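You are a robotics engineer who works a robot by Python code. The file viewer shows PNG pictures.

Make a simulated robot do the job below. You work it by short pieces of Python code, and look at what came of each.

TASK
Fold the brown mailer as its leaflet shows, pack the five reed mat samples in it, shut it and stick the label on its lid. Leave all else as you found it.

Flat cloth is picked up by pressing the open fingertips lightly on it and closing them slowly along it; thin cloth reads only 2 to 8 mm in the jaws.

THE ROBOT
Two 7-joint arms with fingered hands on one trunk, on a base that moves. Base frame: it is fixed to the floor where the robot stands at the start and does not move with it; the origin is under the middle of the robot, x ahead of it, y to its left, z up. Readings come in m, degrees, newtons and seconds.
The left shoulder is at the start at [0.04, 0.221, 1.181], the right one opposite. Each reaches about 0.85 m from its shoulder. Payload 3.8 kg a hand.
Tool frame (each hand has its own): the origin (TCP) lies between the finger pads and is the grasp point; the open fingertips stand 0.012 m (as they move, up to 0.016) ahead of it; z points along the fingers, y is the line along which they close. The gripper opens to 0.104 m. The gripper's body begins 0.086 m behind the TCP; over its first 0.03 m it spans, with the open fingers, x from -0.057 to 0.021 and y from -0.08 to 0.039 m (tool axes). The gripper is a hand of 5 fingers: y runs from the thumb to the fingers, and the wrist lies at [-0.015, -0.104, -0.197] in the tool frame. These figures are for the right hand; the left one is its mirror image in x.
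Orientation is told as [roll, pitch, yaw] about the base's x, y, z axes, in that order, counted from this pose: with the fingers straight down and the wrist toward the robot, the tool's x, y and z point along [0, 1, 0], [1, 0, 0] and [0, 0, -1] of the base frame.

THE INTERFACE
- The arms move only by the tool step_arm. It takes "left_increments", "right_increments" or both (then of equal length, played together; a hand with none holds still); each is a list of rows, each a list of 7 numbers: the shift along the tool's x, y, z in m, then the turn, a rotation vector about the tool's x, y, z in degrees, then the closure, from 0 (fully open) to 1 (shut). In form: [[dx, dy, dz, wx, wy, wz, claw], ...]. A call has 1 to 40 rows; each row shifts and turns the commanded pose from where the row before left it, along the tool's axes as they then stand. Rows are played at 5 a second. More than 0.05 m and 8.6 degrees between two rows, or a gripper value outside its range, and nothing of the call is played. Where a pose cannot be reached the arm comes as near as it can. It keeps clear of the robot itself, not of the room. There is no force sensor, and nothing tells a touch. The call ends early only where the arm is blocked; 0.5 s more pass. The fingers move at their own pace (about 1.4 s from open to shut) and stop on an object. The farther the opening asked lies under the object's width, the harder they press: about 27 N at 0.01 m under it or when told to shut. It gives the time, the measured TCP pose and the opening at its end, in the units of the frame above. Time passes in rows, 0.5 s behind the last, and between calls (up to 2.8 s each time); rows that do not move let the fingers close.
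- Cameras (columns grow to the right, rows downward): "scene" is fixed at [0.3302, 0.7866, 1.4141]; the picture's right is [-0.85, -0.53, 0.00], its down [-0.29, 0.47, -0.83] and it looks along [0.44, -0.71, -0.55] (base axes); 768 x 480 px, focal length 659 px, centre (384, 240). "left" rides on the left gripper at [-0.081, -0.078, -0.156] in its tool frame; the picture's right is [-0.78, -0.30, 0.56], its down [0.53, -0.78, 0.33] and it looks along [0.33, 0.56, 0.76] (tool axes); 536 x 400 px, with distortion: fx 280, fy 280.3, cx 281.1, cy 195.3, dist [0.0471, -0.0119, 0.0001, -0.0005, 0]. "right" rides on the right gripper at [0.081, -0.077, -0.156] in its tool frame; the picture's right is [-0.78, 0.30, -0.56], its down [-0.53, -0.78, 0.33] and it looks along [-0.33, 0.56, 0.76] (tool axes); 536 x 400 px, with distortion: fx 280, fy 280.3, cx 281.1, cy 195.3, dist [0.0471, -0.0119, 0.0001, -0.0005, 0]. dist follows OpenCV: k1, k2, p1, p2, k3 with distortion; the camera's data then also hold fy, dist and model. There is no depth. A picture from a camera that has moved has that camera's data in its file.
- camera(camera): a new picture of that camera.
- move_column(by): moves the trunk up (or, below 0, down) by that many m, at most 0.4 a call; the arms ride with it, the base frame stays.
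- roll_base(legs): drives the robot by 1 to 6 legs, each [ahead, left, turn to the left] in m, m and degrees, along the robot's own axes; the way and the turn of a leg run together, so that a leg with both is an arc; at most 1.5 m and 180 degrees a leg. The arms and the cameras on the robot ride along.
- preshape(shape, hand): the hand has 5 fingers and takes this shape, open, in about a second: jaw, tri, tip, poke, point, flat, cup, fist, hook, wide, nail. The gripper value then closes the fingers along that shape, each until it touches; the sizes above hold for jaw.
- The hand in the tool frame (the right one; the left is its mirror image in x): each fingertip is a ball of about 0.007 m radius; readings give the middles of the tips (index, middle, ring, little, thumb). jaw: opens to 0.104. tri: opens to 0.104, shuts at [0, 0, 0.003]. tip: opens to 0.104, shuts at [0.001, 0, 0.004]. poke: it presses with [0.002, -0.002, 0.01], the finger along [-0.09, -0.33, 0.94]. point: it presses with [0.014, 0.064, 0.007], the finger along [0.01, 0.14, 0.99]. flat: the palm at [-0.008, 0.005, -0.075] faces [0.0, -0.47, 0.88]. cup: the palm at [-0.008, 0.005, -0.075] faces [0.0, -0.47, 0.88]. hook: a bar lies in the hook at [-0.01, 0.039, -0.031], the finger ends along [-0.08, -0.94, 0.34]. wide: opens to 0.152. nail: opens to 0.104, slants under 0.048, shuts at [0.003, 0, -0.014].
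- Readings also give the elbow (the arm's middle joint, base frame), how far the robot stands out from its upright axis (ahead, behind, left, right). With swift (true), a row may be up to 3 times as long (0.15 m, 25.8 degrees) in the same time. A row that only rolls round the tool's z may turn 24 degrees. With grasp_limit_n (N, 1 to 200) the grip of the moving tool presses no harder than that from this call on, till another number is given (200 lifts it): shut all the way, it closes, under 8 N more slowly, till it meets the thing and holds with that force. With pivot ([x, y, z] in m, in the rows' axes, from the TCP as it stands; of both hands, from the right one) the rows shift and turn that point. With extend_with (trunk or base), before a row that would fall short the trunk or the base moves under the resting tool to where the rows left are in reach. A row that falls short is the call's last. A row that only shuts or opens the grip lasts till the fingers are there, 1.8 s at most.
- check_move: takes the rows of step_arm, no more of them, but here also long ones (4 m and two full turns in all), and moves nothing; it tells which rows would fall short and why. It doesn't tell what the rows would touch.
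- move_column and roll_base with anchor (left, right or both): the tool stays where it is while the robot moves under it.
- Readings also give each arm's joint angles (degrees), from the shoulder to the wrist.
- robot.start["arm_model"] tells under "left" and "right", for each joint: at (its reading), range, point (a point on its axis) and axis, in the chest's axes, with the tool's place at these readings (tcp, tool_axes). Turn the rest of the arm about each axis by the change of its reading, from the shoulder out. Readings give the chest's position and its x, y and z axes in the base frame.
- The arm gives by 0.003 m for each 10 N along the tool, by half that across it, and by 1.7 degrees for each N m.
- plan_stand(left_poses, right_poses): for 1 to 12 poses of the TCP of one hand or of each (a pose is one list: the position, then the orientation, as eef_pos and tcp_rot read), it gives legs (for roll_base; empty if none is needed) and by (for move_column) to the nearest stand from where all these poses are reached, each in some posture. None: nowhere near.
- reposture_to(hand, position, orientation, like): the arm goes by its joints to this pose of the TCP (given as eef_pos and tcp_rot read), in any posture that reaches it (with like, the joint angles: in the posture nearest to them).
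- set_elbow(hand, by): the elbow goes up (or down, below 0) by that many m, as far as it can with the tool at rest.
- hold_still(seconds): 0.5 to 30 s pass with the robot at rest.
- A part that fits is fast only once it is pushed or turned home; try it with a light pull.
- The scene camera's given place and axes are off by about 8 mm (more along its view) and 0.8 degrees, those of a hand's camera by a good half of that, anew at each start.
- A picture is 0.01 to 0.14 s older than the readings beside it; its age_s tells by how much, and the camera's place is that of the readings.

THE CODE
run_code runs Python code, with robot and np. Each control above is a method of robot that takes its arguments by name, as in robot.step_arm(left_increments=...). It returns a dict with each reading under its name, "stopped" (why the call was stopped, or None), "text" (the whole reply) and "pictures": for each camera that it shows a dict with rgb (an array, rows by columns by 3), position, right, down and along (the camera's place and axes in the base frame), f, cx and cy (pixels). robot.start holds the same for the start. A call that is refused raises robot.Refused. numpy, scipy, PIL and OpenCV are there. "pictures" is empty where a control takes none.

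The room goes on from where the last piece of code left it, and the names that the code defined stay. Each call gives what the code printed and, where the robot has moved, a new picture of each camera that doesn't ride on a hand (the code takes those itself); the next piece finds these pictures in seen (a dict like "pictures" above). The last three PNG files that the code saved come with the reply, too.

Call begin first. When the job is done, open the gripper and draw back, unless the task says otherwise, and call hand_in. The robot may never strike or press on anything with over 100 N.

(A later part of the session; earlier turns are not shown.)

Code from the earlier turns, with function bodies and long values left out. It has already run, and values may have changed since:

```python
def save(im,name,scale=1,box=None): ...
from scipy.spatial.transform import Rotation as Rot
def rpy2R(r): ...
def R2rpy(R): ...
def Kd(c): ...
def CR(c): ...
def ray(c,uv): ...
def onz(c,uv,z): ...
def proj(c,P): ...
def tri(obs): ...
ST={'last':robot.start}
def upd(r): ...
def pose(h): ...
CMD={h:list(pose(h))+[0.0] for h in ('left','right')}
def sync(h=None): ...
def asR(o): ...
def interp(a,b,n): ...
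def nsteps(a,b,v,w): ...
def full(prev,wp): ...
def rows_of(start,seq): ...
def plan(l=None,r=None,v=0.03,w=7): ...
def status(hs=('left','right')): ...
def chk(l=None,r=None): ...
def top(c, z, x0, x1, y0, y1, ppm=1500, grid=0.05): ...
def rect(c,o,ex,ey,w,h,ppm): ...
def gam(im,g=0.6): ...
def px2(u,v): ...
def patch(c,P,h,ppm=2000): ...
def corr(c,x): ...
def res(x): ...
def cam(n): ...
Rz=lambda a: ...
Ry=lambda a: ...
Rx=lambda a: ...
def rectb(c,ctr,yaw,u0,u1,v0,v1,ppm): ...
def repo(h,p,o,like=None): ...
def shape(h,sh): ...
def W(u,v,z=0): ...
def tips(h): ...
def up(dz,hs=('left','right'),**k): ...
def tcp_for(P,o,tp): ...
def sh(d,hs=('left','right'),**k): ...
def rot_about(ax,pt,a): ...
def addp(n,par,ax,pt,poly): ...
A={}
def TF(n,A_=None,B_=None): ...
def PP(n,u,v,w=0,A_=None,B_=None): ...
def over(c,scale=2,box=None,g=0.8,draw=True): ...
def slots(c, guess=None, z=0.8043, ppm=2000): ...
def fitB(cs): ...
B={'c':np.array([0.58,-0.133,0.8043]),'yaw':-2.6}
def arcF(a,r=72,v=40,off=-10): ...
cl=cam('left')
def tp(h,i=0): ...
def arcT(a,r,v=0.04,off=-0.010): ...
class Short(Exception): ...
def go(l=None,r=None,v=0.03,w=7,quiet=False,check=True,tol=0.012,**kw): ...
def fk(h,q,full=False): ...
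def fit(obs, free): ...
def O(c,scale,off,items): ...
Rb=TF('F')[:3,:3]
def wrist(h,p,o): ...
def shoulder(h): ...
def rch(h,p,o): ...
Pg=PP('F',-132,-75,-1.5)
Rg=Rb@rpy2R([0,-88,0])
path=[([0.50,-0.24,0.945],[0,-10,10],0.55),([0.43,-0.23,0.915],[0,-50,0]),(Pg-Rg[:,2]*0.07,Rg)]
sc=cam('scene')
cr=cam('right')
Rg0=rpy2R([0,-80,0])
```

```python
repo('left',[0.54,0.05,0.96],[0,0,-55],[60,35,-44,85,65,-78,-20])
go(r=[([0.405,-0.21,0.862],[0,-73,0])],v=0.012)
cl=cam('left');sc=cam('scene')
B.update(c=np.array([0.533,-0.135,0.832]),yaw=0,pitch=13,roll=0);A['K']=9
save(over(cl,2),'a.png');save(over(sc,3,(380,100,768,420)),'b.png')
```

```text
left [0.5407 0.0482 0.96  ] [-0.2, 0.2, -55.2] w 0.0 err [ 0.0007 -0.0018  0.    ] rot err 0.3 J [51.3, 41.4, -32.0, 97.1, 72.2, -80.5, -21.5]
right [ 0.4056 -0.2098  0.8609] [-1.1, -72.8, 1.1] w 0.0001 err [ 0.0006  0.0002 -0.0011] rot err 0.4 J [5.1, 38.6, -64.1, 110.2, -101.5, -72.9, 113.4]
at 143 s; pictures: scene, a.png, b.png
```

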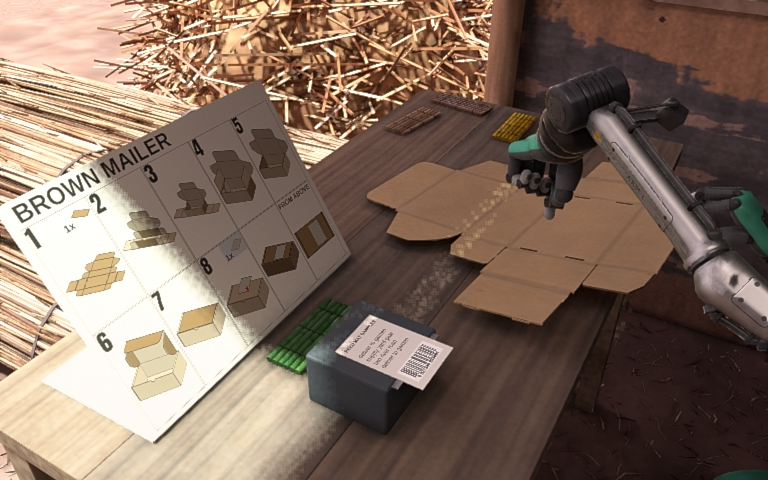

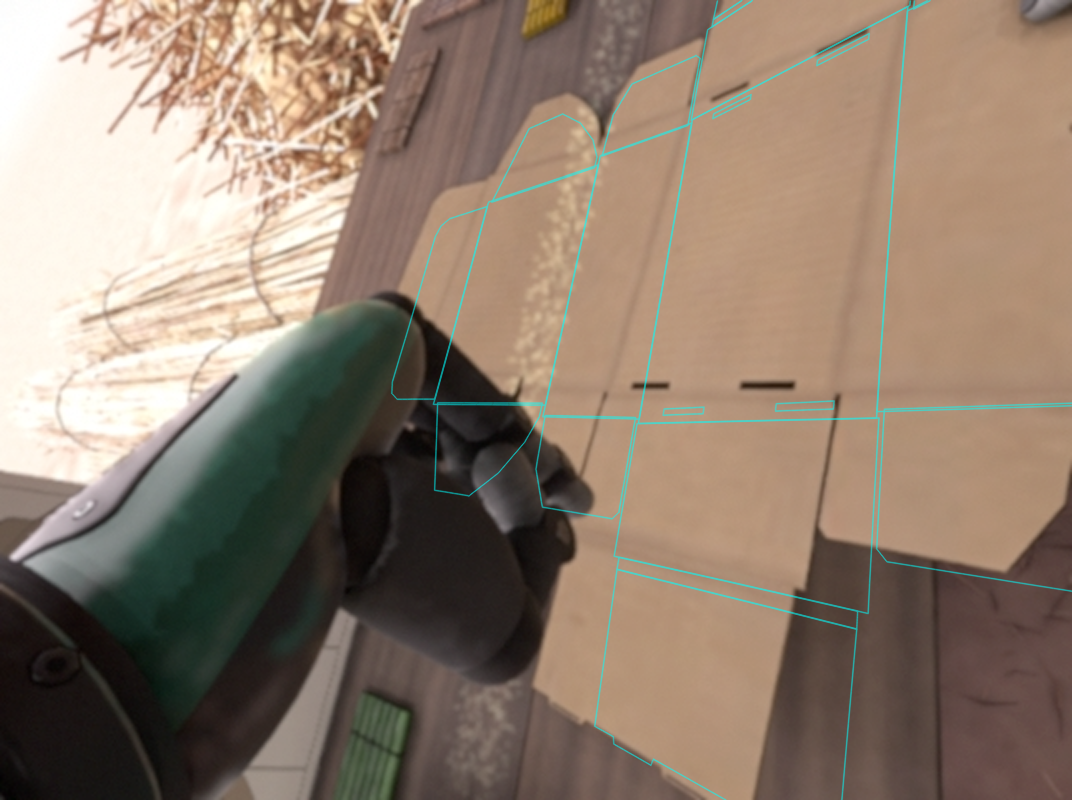

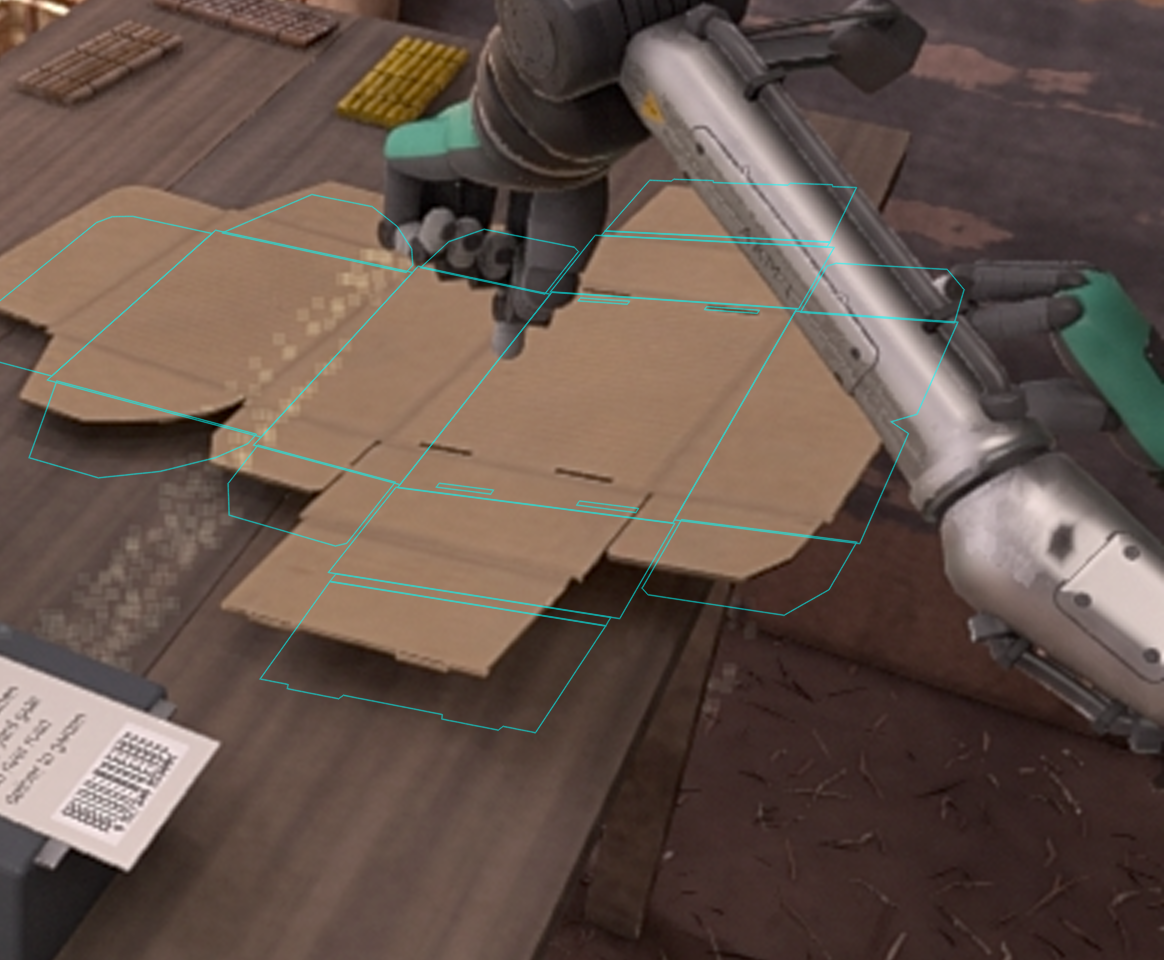

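```python
ob=O(cl,2,(0,0),[('base',-36.5,110,767,385),('base',36.5,110,651,386),('base',-36.5,-110,843,41),('base',36.5,-110,730,91),('base',-71.5,114,838,396),('base',71.5,114,606,393),('eFL',-136,178.5,1007,571),('lid',288.5,-105,492,178),('DR',255,-179,535,105)])
ob+=O(sc,3,(380,100),[('base',-36.5,110,584,475),('base',36.5,110,446,449),('base',36.5,-110,606,291),('lid',288.5,105,48,330),('DL',255,179,22,398),('eFL',-136,178.5,740,579)])
fit(ob,['x','y','z','yaw','pitch','roll','K','F'])
print(PP('base',70,114),PP('base',70,-114),PP('tuck',364,0))
T=TF('F');print('grip in F',np.linalg.inv(T)@np.r_[pose('right')[0],1],R2rpy(T[:3,:3].T@pose('right')[1]))
```

```text
{'x': 54.16, 'y': -14.39, 'z': 83.76, 'yaw': -3.48, 'pitch': 10.25, 'roll': 2.55, 'K': 6.12, 'F': 2.91} res [0.6 0.5 1.1 0.2 0.7 1.1 0.5 1.2 0.8 0.4 0.5 1.  0.4 0.4 0.7]
[ 0.6182 -0.0345  0.8302] [ 0.6025 -0.2617  0.8202] [ 0.903  -0.1673  0.804 ]
grip in F [-0.1338 -0.0739 -0.0005  1.    ] [-41.1055 -84.4231  44.2087]
at 143 s; pictures: none, as the robot has not moved
```

```python
def roll(legs,anchor=None):
    kw=dict(legs=legs)
    if anchor: kw['anchor']=anchor
    r_=upd(robot.roll_base(**kw));print('roll',r_['stopped'],r_['robot x, y, heading'])
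    status();sync()
roll([[0,0,-14]],'right')
oL=[0,-10,-72];PL=tp('left');print(PL)
Pk=PP('K',90,35);Pk0=np.array([Pk[0]-0.004,Pk[1],0.8043+0.005]);print(Pk,rch('left',tcp_for(Pk0,oL,PL),oL))
go(l=[(tcp_for(Pk+[0,0,0.05],oL,PL),oL),(tcp_for(Pk+[0,0,0.012],oL,PL),)],v=0.025)
go(l=[(tcp_for(Pk0,oL,PL),)],v=0.006)
print(tips('left')[0])
cl=cam('left');sc=cam('scene')
save(over(cl,2),'a.png');save(over(sc,3,(380,100,768,420)),'b.png')
```

```text
roll None [0.0029, -0.1201, -14.0]
left [ 0.5665 -0.0881  0.96  ] [-0.2, 0.1, -69.0] w 0.0 err [ 0.0265 -0.1381  0.    ] rot err 14.0 J [51.1, 41.4, -32.0, 97.1, 72.2, -80.4, -21.5]
right [ 0.4047 -0.2108  0.862 ] [-0.8, -73.1, 0.7] w 0.0001 err [-0.0003 -0.0008  0.    ] rot err 0.3 J [13.4, 30.9, -70.4, 104.1, -103.4, -62.7, 116.3]
[-0.0028  0.      0.0029]
[ 0.6327 -0.1145  0.8253] 0.549
left [ 0.6356 -0.113   0.8391] [-0.2, -9.9, -71.9] w 0.0 err [ 0.0004  0.0002 -0.001 ] rot err 0.2 J [47.3, 29.7, -31.8, 69.9, 75.7, -63.2, -49.0]
left [ 0.6294 -0.1128  0.8156] [-0.1, -10.0, -71.8] w 0.0 err [-0.0018  0.0004  0.0034] rot err 0.2 J [45.2, 29.1, -31.7, 68.6, 75.8, -60.9, -51.4]
[ 0.6269 -0.1142  0.8127]
at 149 s; pictures: scene, a.png, b.png
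```

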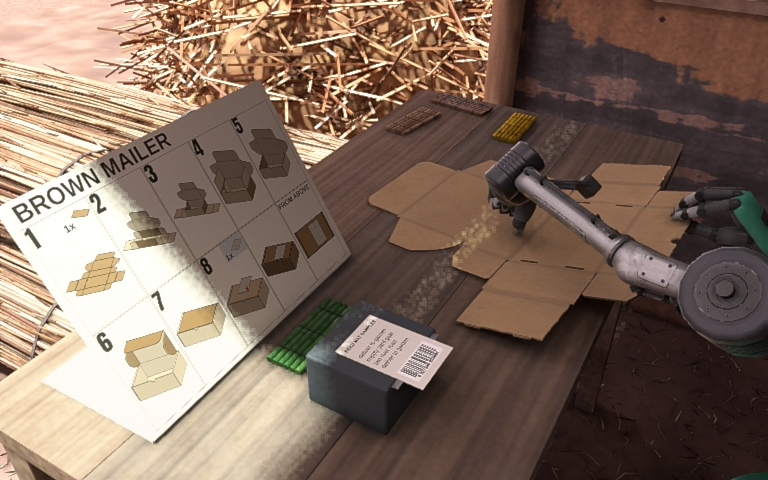

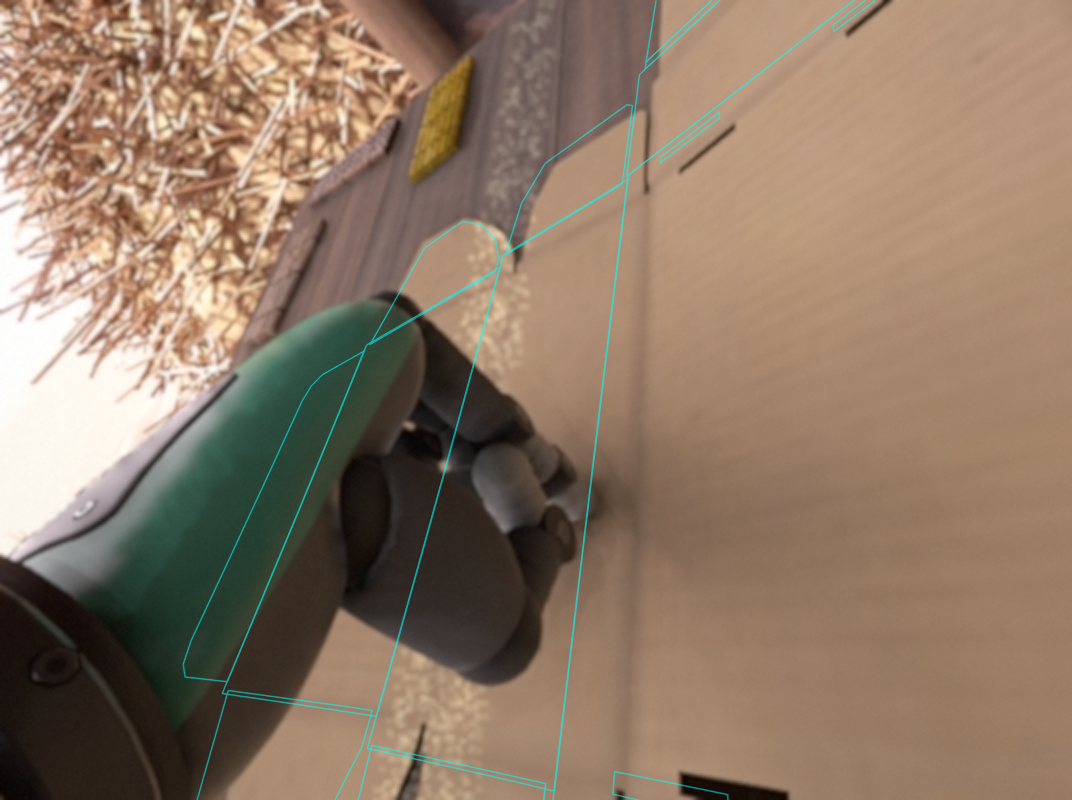

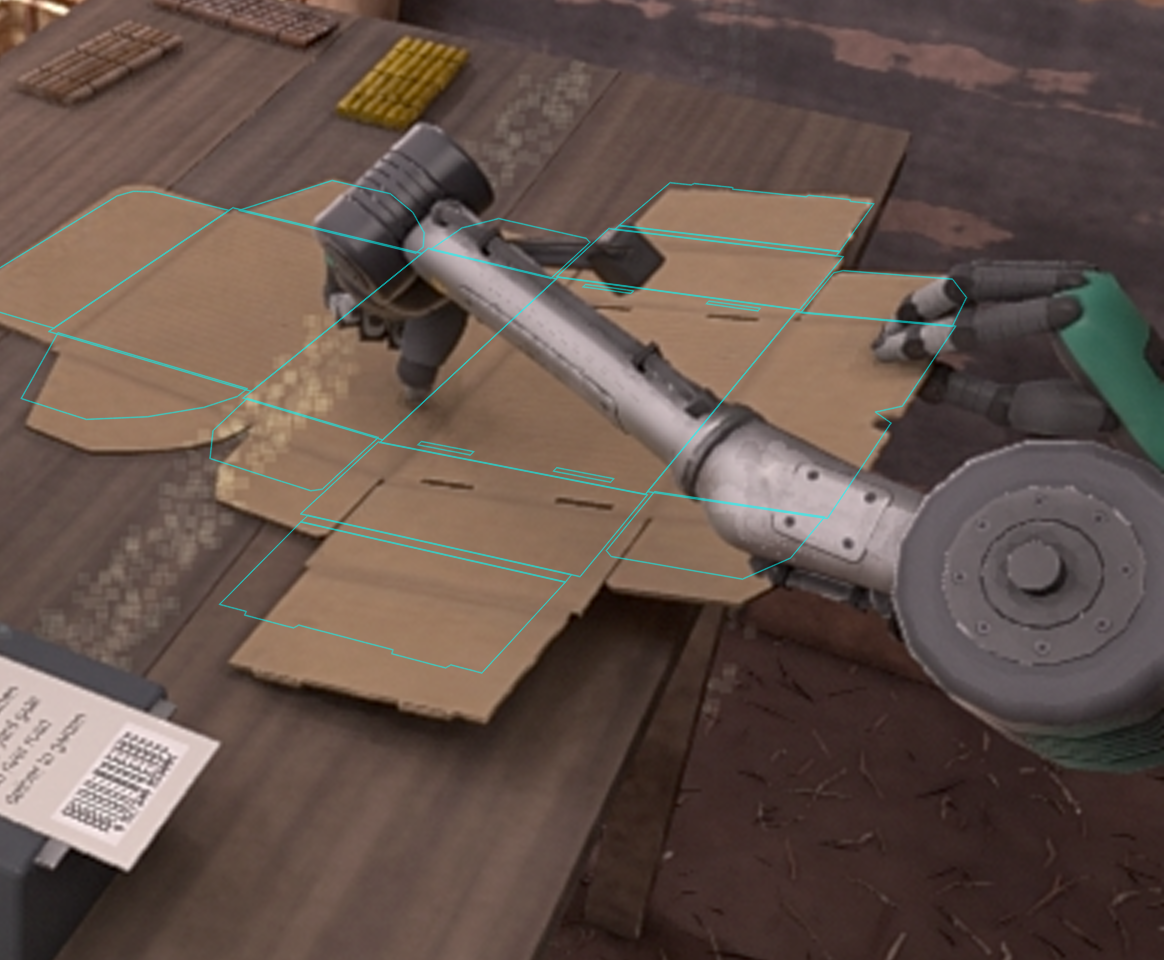

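```python
print(fk('left',ST['last']['left_joint angles'],True)[2][[1,3,4,5]])
def elbow(h,by):
    r_=upd(robot.set_elbow(hand=h,by=by));print(r_['stopped'],r_[h+'_elbow']);status([h])
elbow('left',0.2)
print(fk('left',ST['last']['left_joint angles'],True)[2][[1,3,4,5]],tips('left')[0])
```

```text
[[0.0937 0.0845 1.1811]
 [0.3047 0.1637 0.9931]
 [0.4071 0.1298 0.9779]
 [0.6024 0.0232 0.993 ]]
None [0.3726, 0.1813, 1.1605]
left [ 0.6295 -0.1132  0.8152] [0.0, -10.1, -71.9] w 0.0 err [-0.0017 -0.      0.003 ] rot err 0.1 J [96.1, 38.3, -125.5, 68.6, 163.2, -26.9, -78.5]
[[0.0927 0.0838 1.1789]
 [0.3689 0.1813 1.1615]
 [0.4579 0.1437 1.111 ]
 [0.6013 0.0228 0.9903]] [ 0.6289 -0.1174  0.8109]
at 151 s; pictures: scene
```

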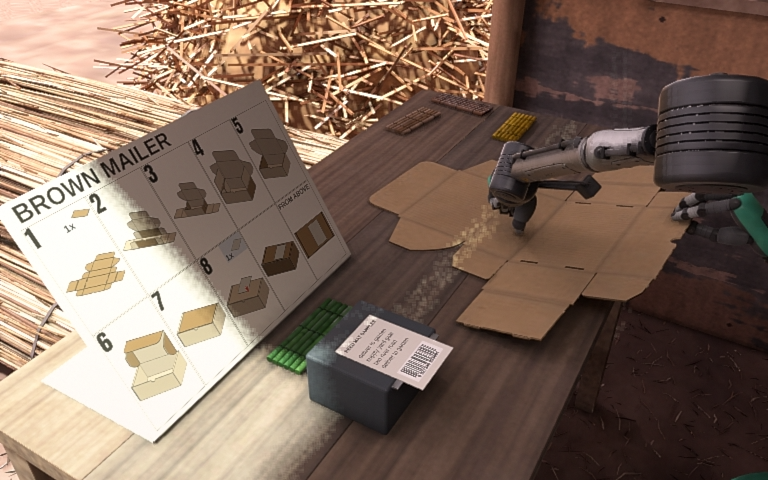

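```python
cl=cam('left');print(cl['position'])
crease=np.array([0.607,-0.148,0.803]);axv=Rz(-3.5)@np.array([0,1.,0])
def swing(p,Rm,c0,ax,a):
    Q=Rot.from_rotvec(np.array(ax)*np.radians(a)).as_matrix();return c0+Q@(p-c0),Q@Rm
p0,R0_=CMD['right'][0].copy(),CMD['right'][1].copy()
go(r=[swing(p0,R0_,crease,axv,a) for a in range(3,26,3)],v=0.012)
status()
cl=cam('left');sc=cam('scene')
save(over(cl,2,draw=False),'a.png');save(over(sc,3,(380,60,768,380),draw=False),'b.png')
```

```text
[ 0.5179 -0.0414  0.9613]
right [ 0.4446 -0.2138  0.9372] [2.0, -49.4, -1.6] w 0.0001 err [-0.0011 -0.0005 -0.0003] rot err 0.3 J [16.7, 28.7, -57.1, 127.2, -48.0, -55.2, 68.2]
left [ 0.6308 -0.1133  0.8147] [0.1, -10.2, -71.9] w 0.0 err [-0.0004 -0.0001  0.0025] rot err 0.3 J [96.2, 38.2, -125.5, 68.6, 163.3, -26.8, -78.4]
right [ 0.4446 -0.2138  0.9372] [2.0, -49.4, -1.6] w 0.0001 err [-0.0011 -0.0005 -0.0003] rot err 0.3 J [16.7, 28.7, -57.1, 127.2, -48.0, -55.2, 68.2]
at 153 s; pictures: scene, a.png, b.png
```

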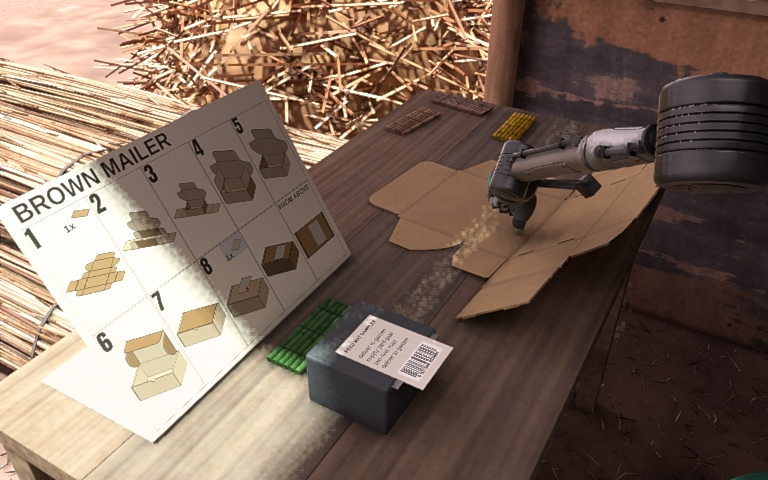

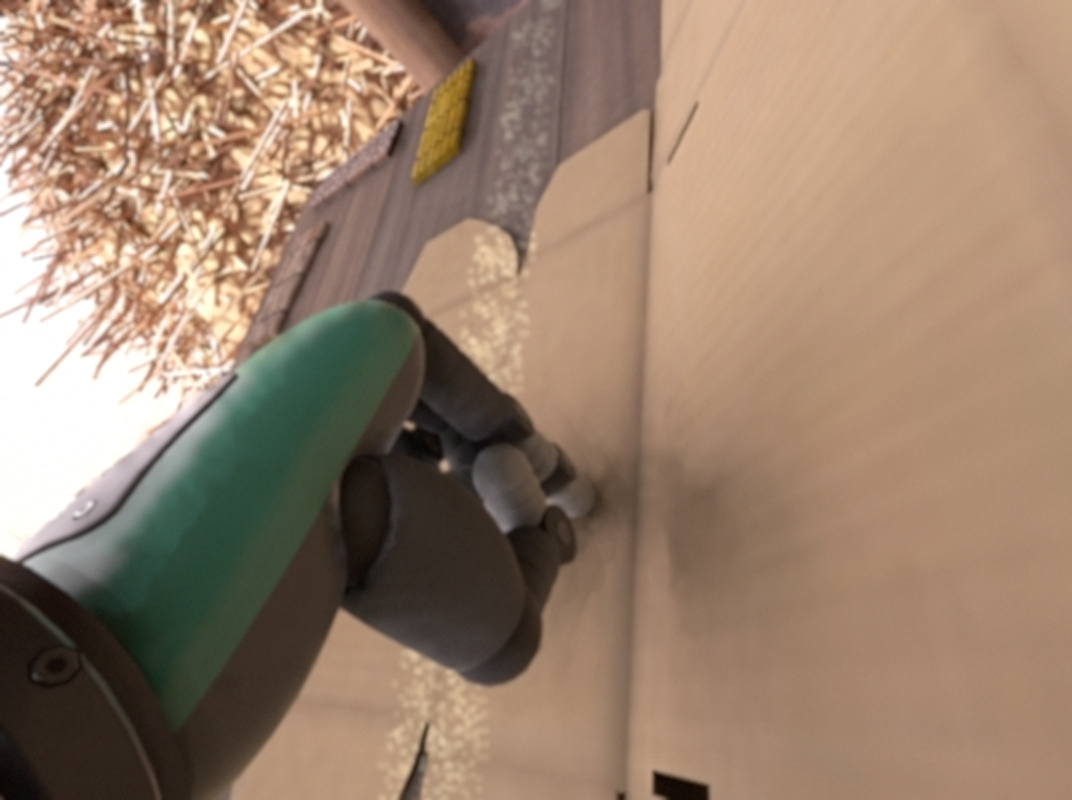

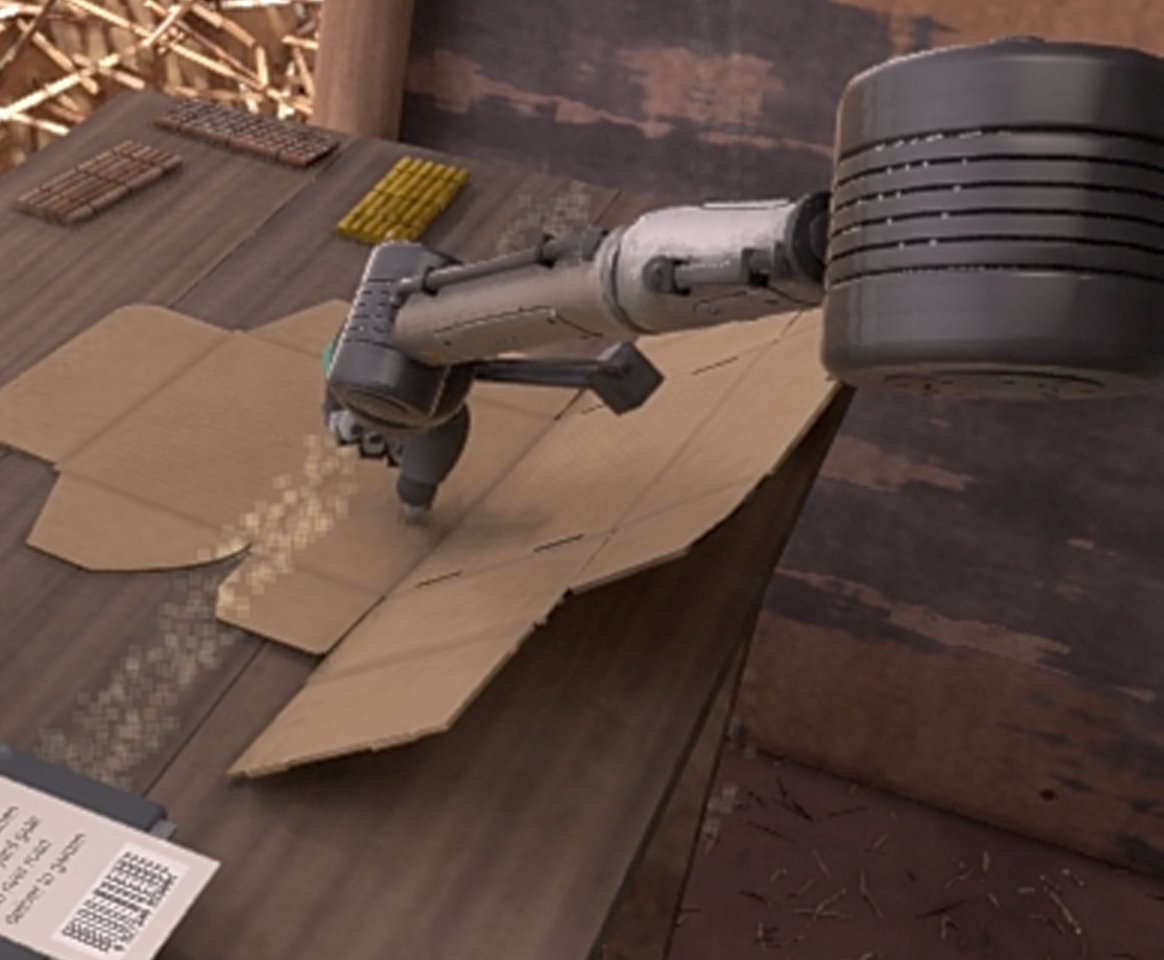

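```python
go(r=[swing(p0,R0_,crease,axv,a) for a in (27,30,33)],v=0.012)
go(r=[swing(p0,R0_,crease,axv,a) for a in (30,27,24,21,18)],v=0.012)
go(l=[(CMD['left'][0]+[0,0.01,0.05],),([0.60,0.10,0.98],[0,-10,-60])],v=0.02)
sc0=cam('scene')
go(r=[swing(p0,R0_,crease,axv,a) for a in range(15,-10,-3)],v=0.012)
cl=cam('left');sc=cam('scene')
save(over(cl,2,draw=False),'a.png');save(over(sc,3,(330,60,768,380),draw=False),'b.png')
```

```text
right [ 0.4691 -0.2153  0.9589] [2.4, -40.1, -1.8] w 0.0001 err [ 0.0004 -0.0006 -0.0015] rot err 0.3 J [24.7, 24.2, -53.2, 127.7, -26.7, -64.0, 54.6]
right [ 0.4326 -0.2133  0.9198] [1.5, -55.1, -1.6] w 0.0001 err [ 0.     -0.0008 -0.0005] rot err 0.2 J [10.9, 29.3, -57.7, 124.3, -64.3, -50.8, 78.8]
left [0.5999 0.1004 0.9799] [-0.1, -9.9, -60.2] w 0.0 err [-0.0001  0.0004 -0.0001] rot err 0.3 J [112.2, 80.0, -112.4, 91.9, 127.1, -47.8, -50.3]
right [ 0.3975 -0.212   0.829 ] [-6.9, -81.9, 6.8] w 0.0001 err [-0.0004 -0.0016 -0.0013] rot err 0.3 J [13.0, 25.2, -71.4, 88.0, -117.9, -72.0, 129.5]
at 162 s; pictures: scene, a.png, b.png
```

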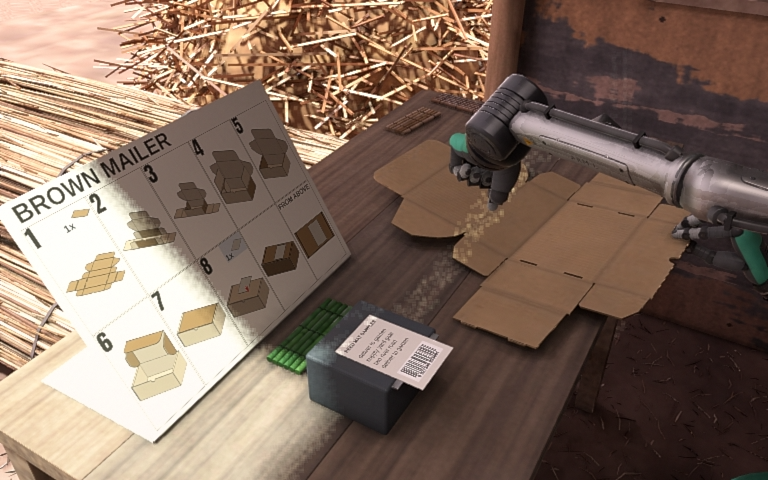

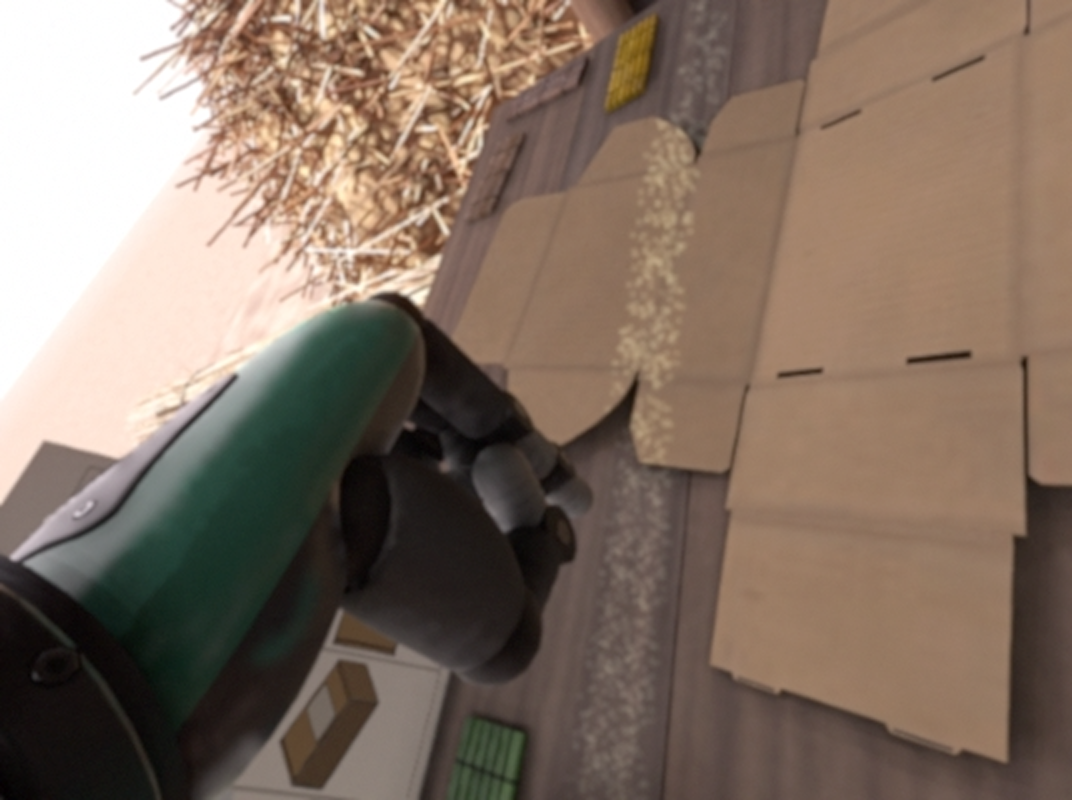

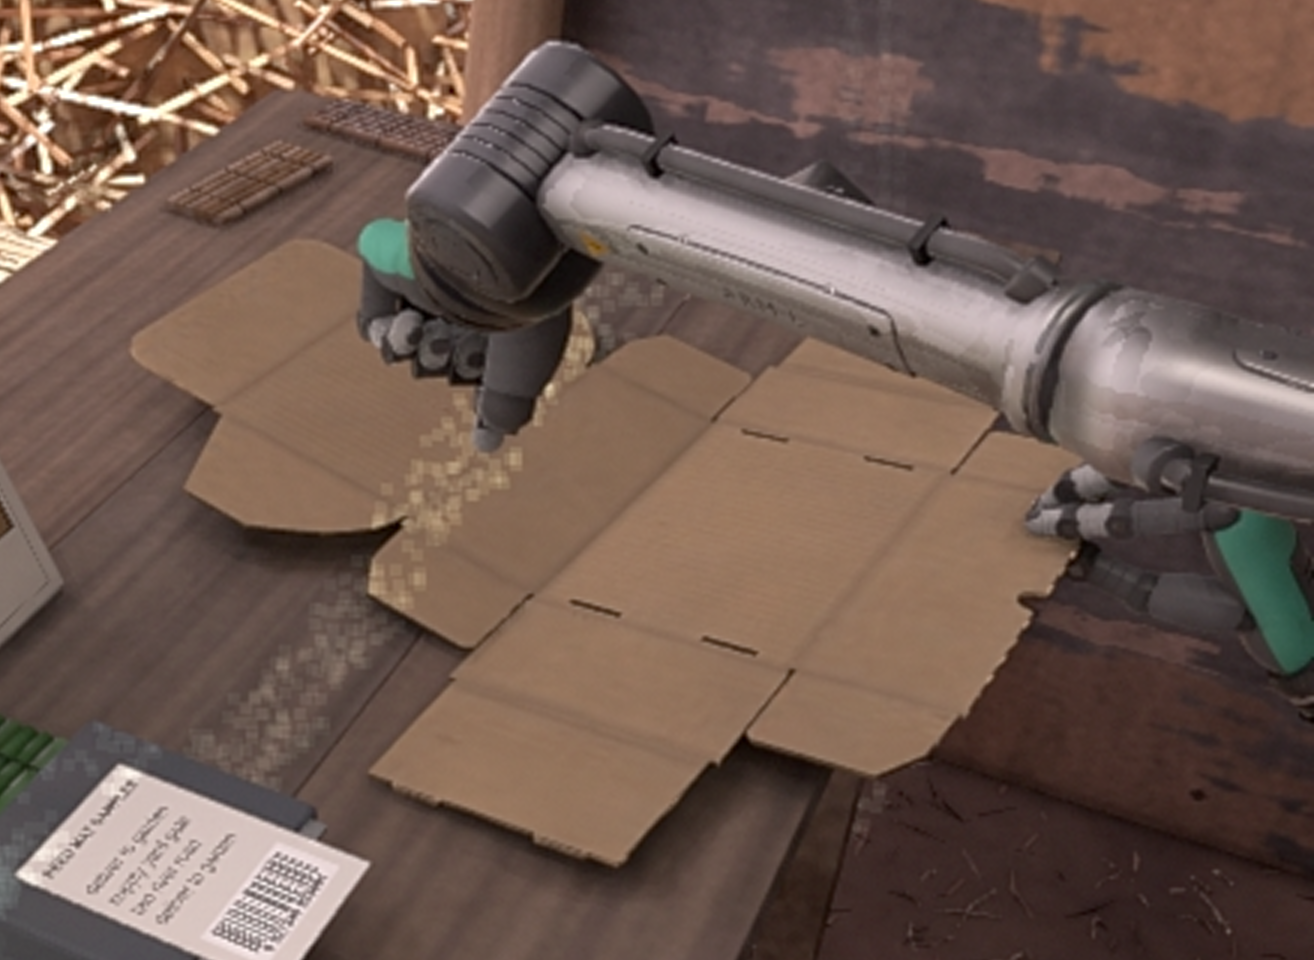

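```python
ob=O(cl,2,(0,0),[('base',-36.5,110,938,357),('base',36.5,110,800,373),('base',-36.5,-110,959,69),('base',36.5,-110,841,119),('base',-71.5,114,1025,358),('base',71.5,114,748,385),('lid',288.5,-105,567,191),('DR',255,-179,613,127),('lid',288.5,105,507,367),('eKL',135.5,178.5,641,464),('IL',-64,289,1007,762),('IL',64,289,712,663),('lid',155,105,638,378)])
ob+=O(sc,3,(330,60),[('base',-36.5,110,730,646),('base',36.5,110,596,608),('base',36.5,-110,765,435),('base',-36.5,-110,888,463),('lid',288.5,105,218,414),('DL',255,179,186,487),('DL',212,179,245,526),('eFL',-136,178.5,876,775),('F',-143,0,1019,599),('IL',-64,289,623,862),('IL',64,289,371,772),('tuck',359,94,133,345)])
fit(ob,['x','y','z','yaw','pitch','roll','K','F','lid','SL'])
print(PP('base',70,114),PP('base',70,-114),PP('tuck',364,0),PP('DL',255,179),PP('eKL',135,178))
```

```text
{'x': 53.86, 'y': -14.84, 'z': 81.17, 'yaw': -4.94, 'pitch': 6.39, 'roll': 0.14, 'K': 13.58, 'F': 0.65, 'lid': 3.27, 'SL': -0.11} res [0.9 0.8 0.3 0.5 1.2 0.9 2.2 2.1 1.2 0.6 1.  0.6 3.8 0.9 0.7 0.8 1.1 2.8 1.4 0.5 0.7 1.1 1.9 1.7 1.1]
[ 0.6177 -0.0408  0.8042] [ 0.598  -0.2679  0.8036] [ 0.8966 -0.1795  0.8525] [0.8053 0.0081 0.8332] [0.6875 0.0174 0.8125]
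at 162 s; pictures: none, as the robot has not moved
```

```python
go(r=[(CMD['right'][0]+[0,0,-0.016],)],v=0.008)
go(r=[(None,None,0.6)],quiet=True)
p=CMD['right'][0]
go(r=[(p+[-0.02,-0.02,0],),(p+[-0.042,-0.07,0.005],),(p+[-0.042,-0.09,0.07],[0,-60,0]),([0.42,-0.30,0.93],[0,-25,5])],v=0.02)
shape('right','flat')
B.update(pitch=0,roll=0);B['c'][2]=0.8043;A['F']=0
cl=cam('left');sc=cam('scene');fitB([cl])
save(over(cl,2),'a.png');save(over(sc,3,(330,60,768,380)),'b.png')
```

```text
right [ 0.3973 -0.2112  0.8142] [-6.5, -81.8, 6.4] w 0.0001 err [-0.0006 -0.0008 -0.0001] rot err 0.3 J [13.3, 23.7, -71.9, 84.2, -118.6, -73.5, 131.4]
Traceback (most recent call last):
  File "code37", line 5, in <module>
    go(r=[(p+[-0.02,-0.02,0],),(p+[-0.042,-0.07,0.005],),(p+[-0.042,-0.09,0.07],[0,-60,0]),([0.42,-0.30,0.93],[0,-25,5])],v=0.02)
    ~~^^^^^^^^^^^^^^^^^^^^^^^^^^^^^^^^^^^^^^^^^^^^^^^^^^^^^^^^^^^^^^^^^^^^^^^^^^^^^^^^^^^^^^^^^^^^^^^^^^^^^^^^^^^^^^^^^^^^^^^^^^^
  File "code22", line 9, in go
    if 'every row is in reach' not in t: raise Short(t[:900])
                                         ^^^^^^^^^^^^^^^^^^^^
Short: right hand would fall short: row 2, 3, 4, 5, 6, 7, 8, 9, 10 (row 2: the arm would meet the robot's body; short by 0.004 m and 0.0 degrees; another posture of the arm reaches the last pose; with extend_with the robot looks for a place from which the rows are in reach)
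right fingertips at the last pose, as now bent (base frame): [[0.446, -0.291, 0.938], [0.448, -0.308, 0.938], [0.447, -0.325, 0.942], [0.445, -0.34, 0.954], [0.395, -0.302, 0.915]]
at 164 s; pictures: scene
```

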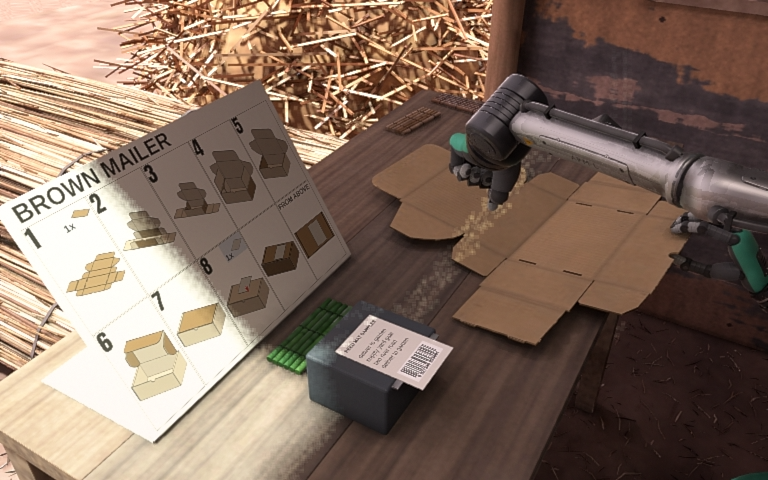

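```python
p=CMD['right'][0]
go(r=[(p+[-0.005,-0.02,0.004],[0,-65,0]),(p+[-0.03,-0.04,0.008],[0,-48,0]),(p+[-0.035,-0.06,0.07],[0,-35,0]),([0.43,-0.29,0.92],[0,-15,5])],v=0.02)
shape('right','flat')
B.update(pitch=0,roll=0);B['c'][2]=0.8043;A['F']=0
cl=cam('left');sc=cam('scene');fitB([cl])
save(over(cl,2),'a.png');save(over(sc,3,(330,60,768,380)),'b.png')
```

```text
right [ 0.4294 -0.2902  0.9197] [0.0, -14.9, 5.1] w 0.0414 err [-0.0006 -0.0002 -0.0003] rot err 0.1 J [31.7, 39.9, -44.8, 131.2, 15.6, -73.4, 42.5]
B {'c': array([ 0.5656, -0.1603,  0.8043]), 'yaw': np.float64(5.38652700864734), 'pitch': 0, 'roll': 0} ['Lf', 'Lb'] res 0.0007
at 169 s; pictures: scene, a.png, b.png
```

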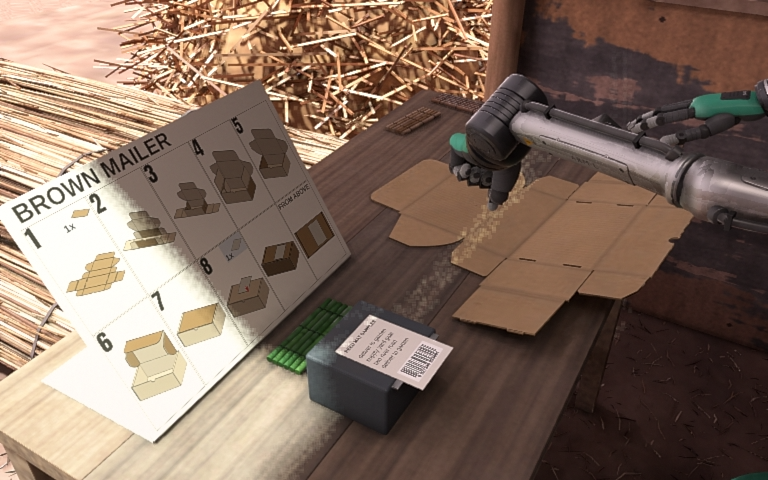

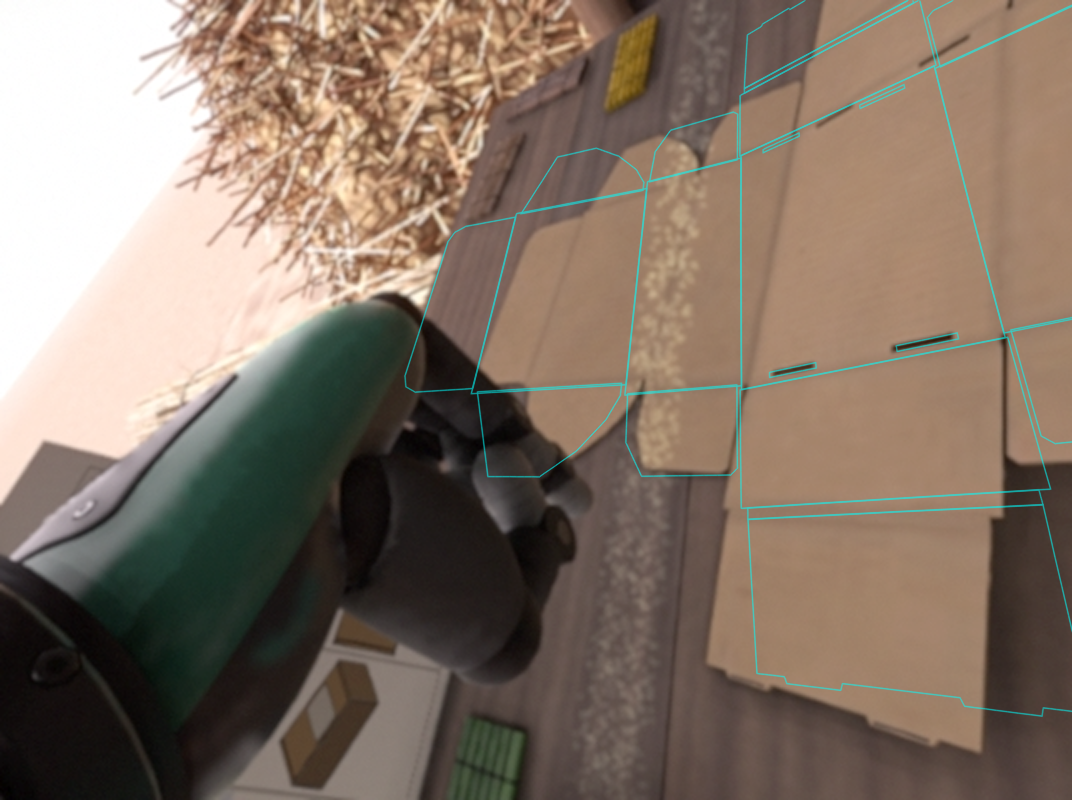

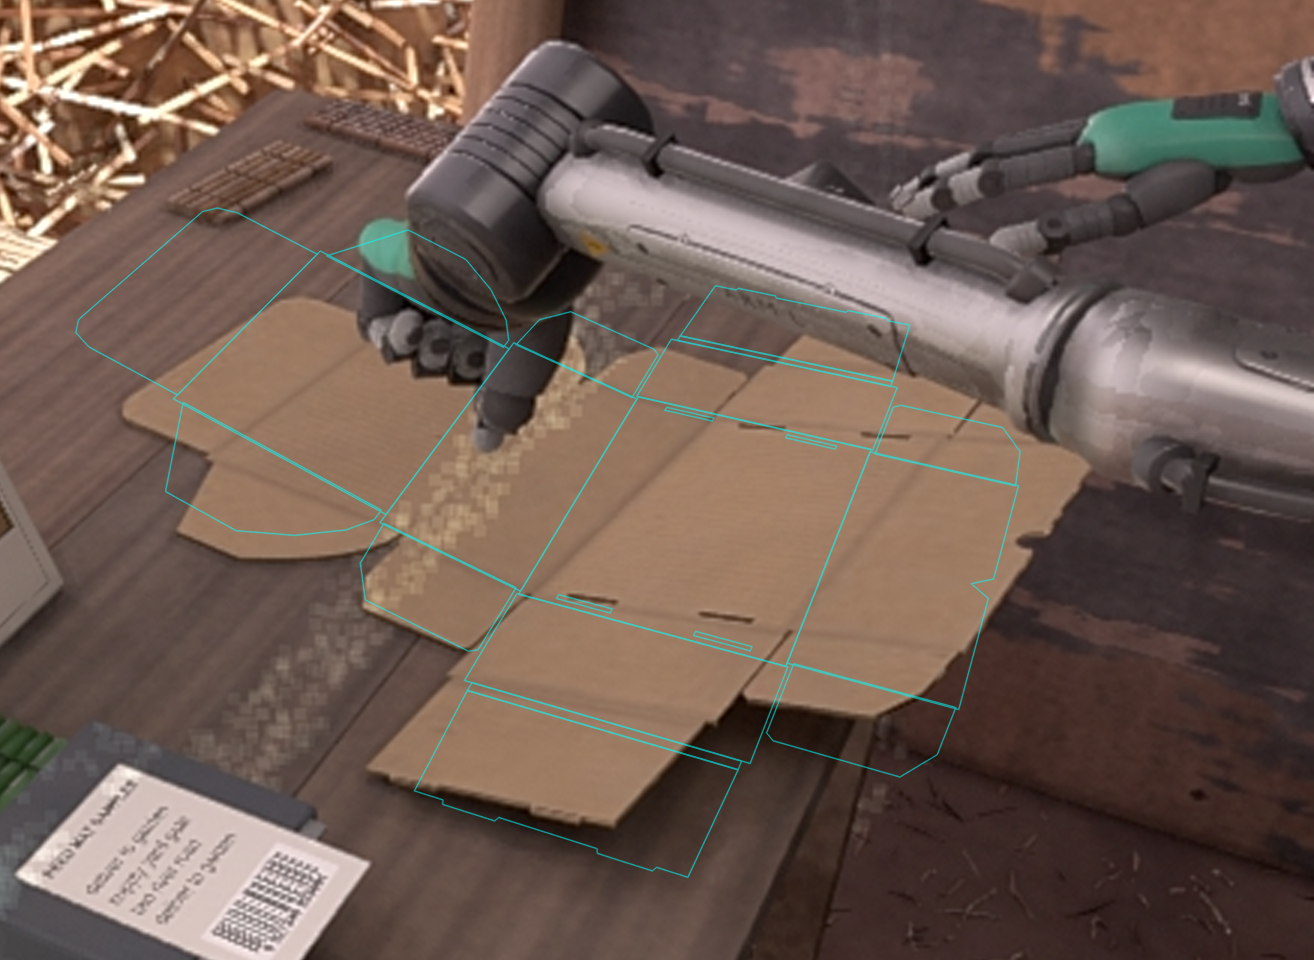

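```python
B.update(c=np.array([0.538,-0.148,0.8043]),yaw=-4.9)
roll([[0.06,0.015,0]])
FR=tp('right',1);print(FR)
oR=[0,-6,5]
go(r=[(tcp_for(W(0.01,-0.0,0.07),oR,FR),oR)],l=[([0.62,0.10,1.0],[0,-10,-45])])
go(r=[(tcp_for(W(0.01,-0.0,0.012),oR,FR),oR),(tcp_for(W(0.01,0,-0.002),oR,FR),oR)],v=0.008)
print(tips('right'))
shape('left','jaw')
cl=cam('left');sc=cam('scene');fitB([cl])
save(over(cl,2),'a.png');save(over(sc,3,(330,60,768,380)),'b.png')
```

```text
roll None [0.057, -0.119, -14.1]
left [0.6614 0.0999 0.9801] [0.0, -10.0, -60.2] w 0.0 err [ 0.0614 -0.0001  0.0001] rot err 0.2 J [112.1, 80.0, -112.4, 91.9, 127.2, -47.7, -50.4]
right [ 0.4907 -0.2913  0.9197] [0.0, -15.0, 5.2] w 0.0963 err [ 0.0607 -0.0013 -0.0003] rot err 0.2 J [31.6, 39.9, -44.8, 131.1, 15.5, -73.3, 42.5]
[-0.011   0.1065 -0.0187]
left [0.6189 0.1002 0.9998] [-0.1, -10.1, -45.3] w 0.0 err [-0.0011  0.0002 -0.0002] rot err 0.3 J [115.9, 92.7, -110.4, 111.6, 101.6, -44.1, -17.4]
right [ 0.4435 -0.146   0.8455] [-0.1, -6.0, 4.8] w 0.0963 err [0.0001 0.001  0.0009] rot err 0.2 J [30.2, 17.4, -64.1, 120.8, -2.7, -86.4, 50.0]
right [ 0.4442 -0.1453  0.7745] [0.0, -6.6, 4.8] w 0.0963 err [0.0008 0.0017 0.0019] rot err 0.6 J [25.7, 19.1, -66.8, 112.7, -8.4, -74.8, 53.5]
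[[ 0.5357 -0.1255  0.8105]
 [ 0.5501 -0.1476  0.8083]
 [ 0.5408 -0.1698  0.8098]
 [ 0.5188 -0.1936  0.8187]
 [ 0.4906 -0.1006  0.8284]]
few slots [(array([0.0365, 0.11  ]), array([ 0.5843, -0.043 ]), 'Lb')]
at 176 s; pictures: scene, a.png, b.png
```

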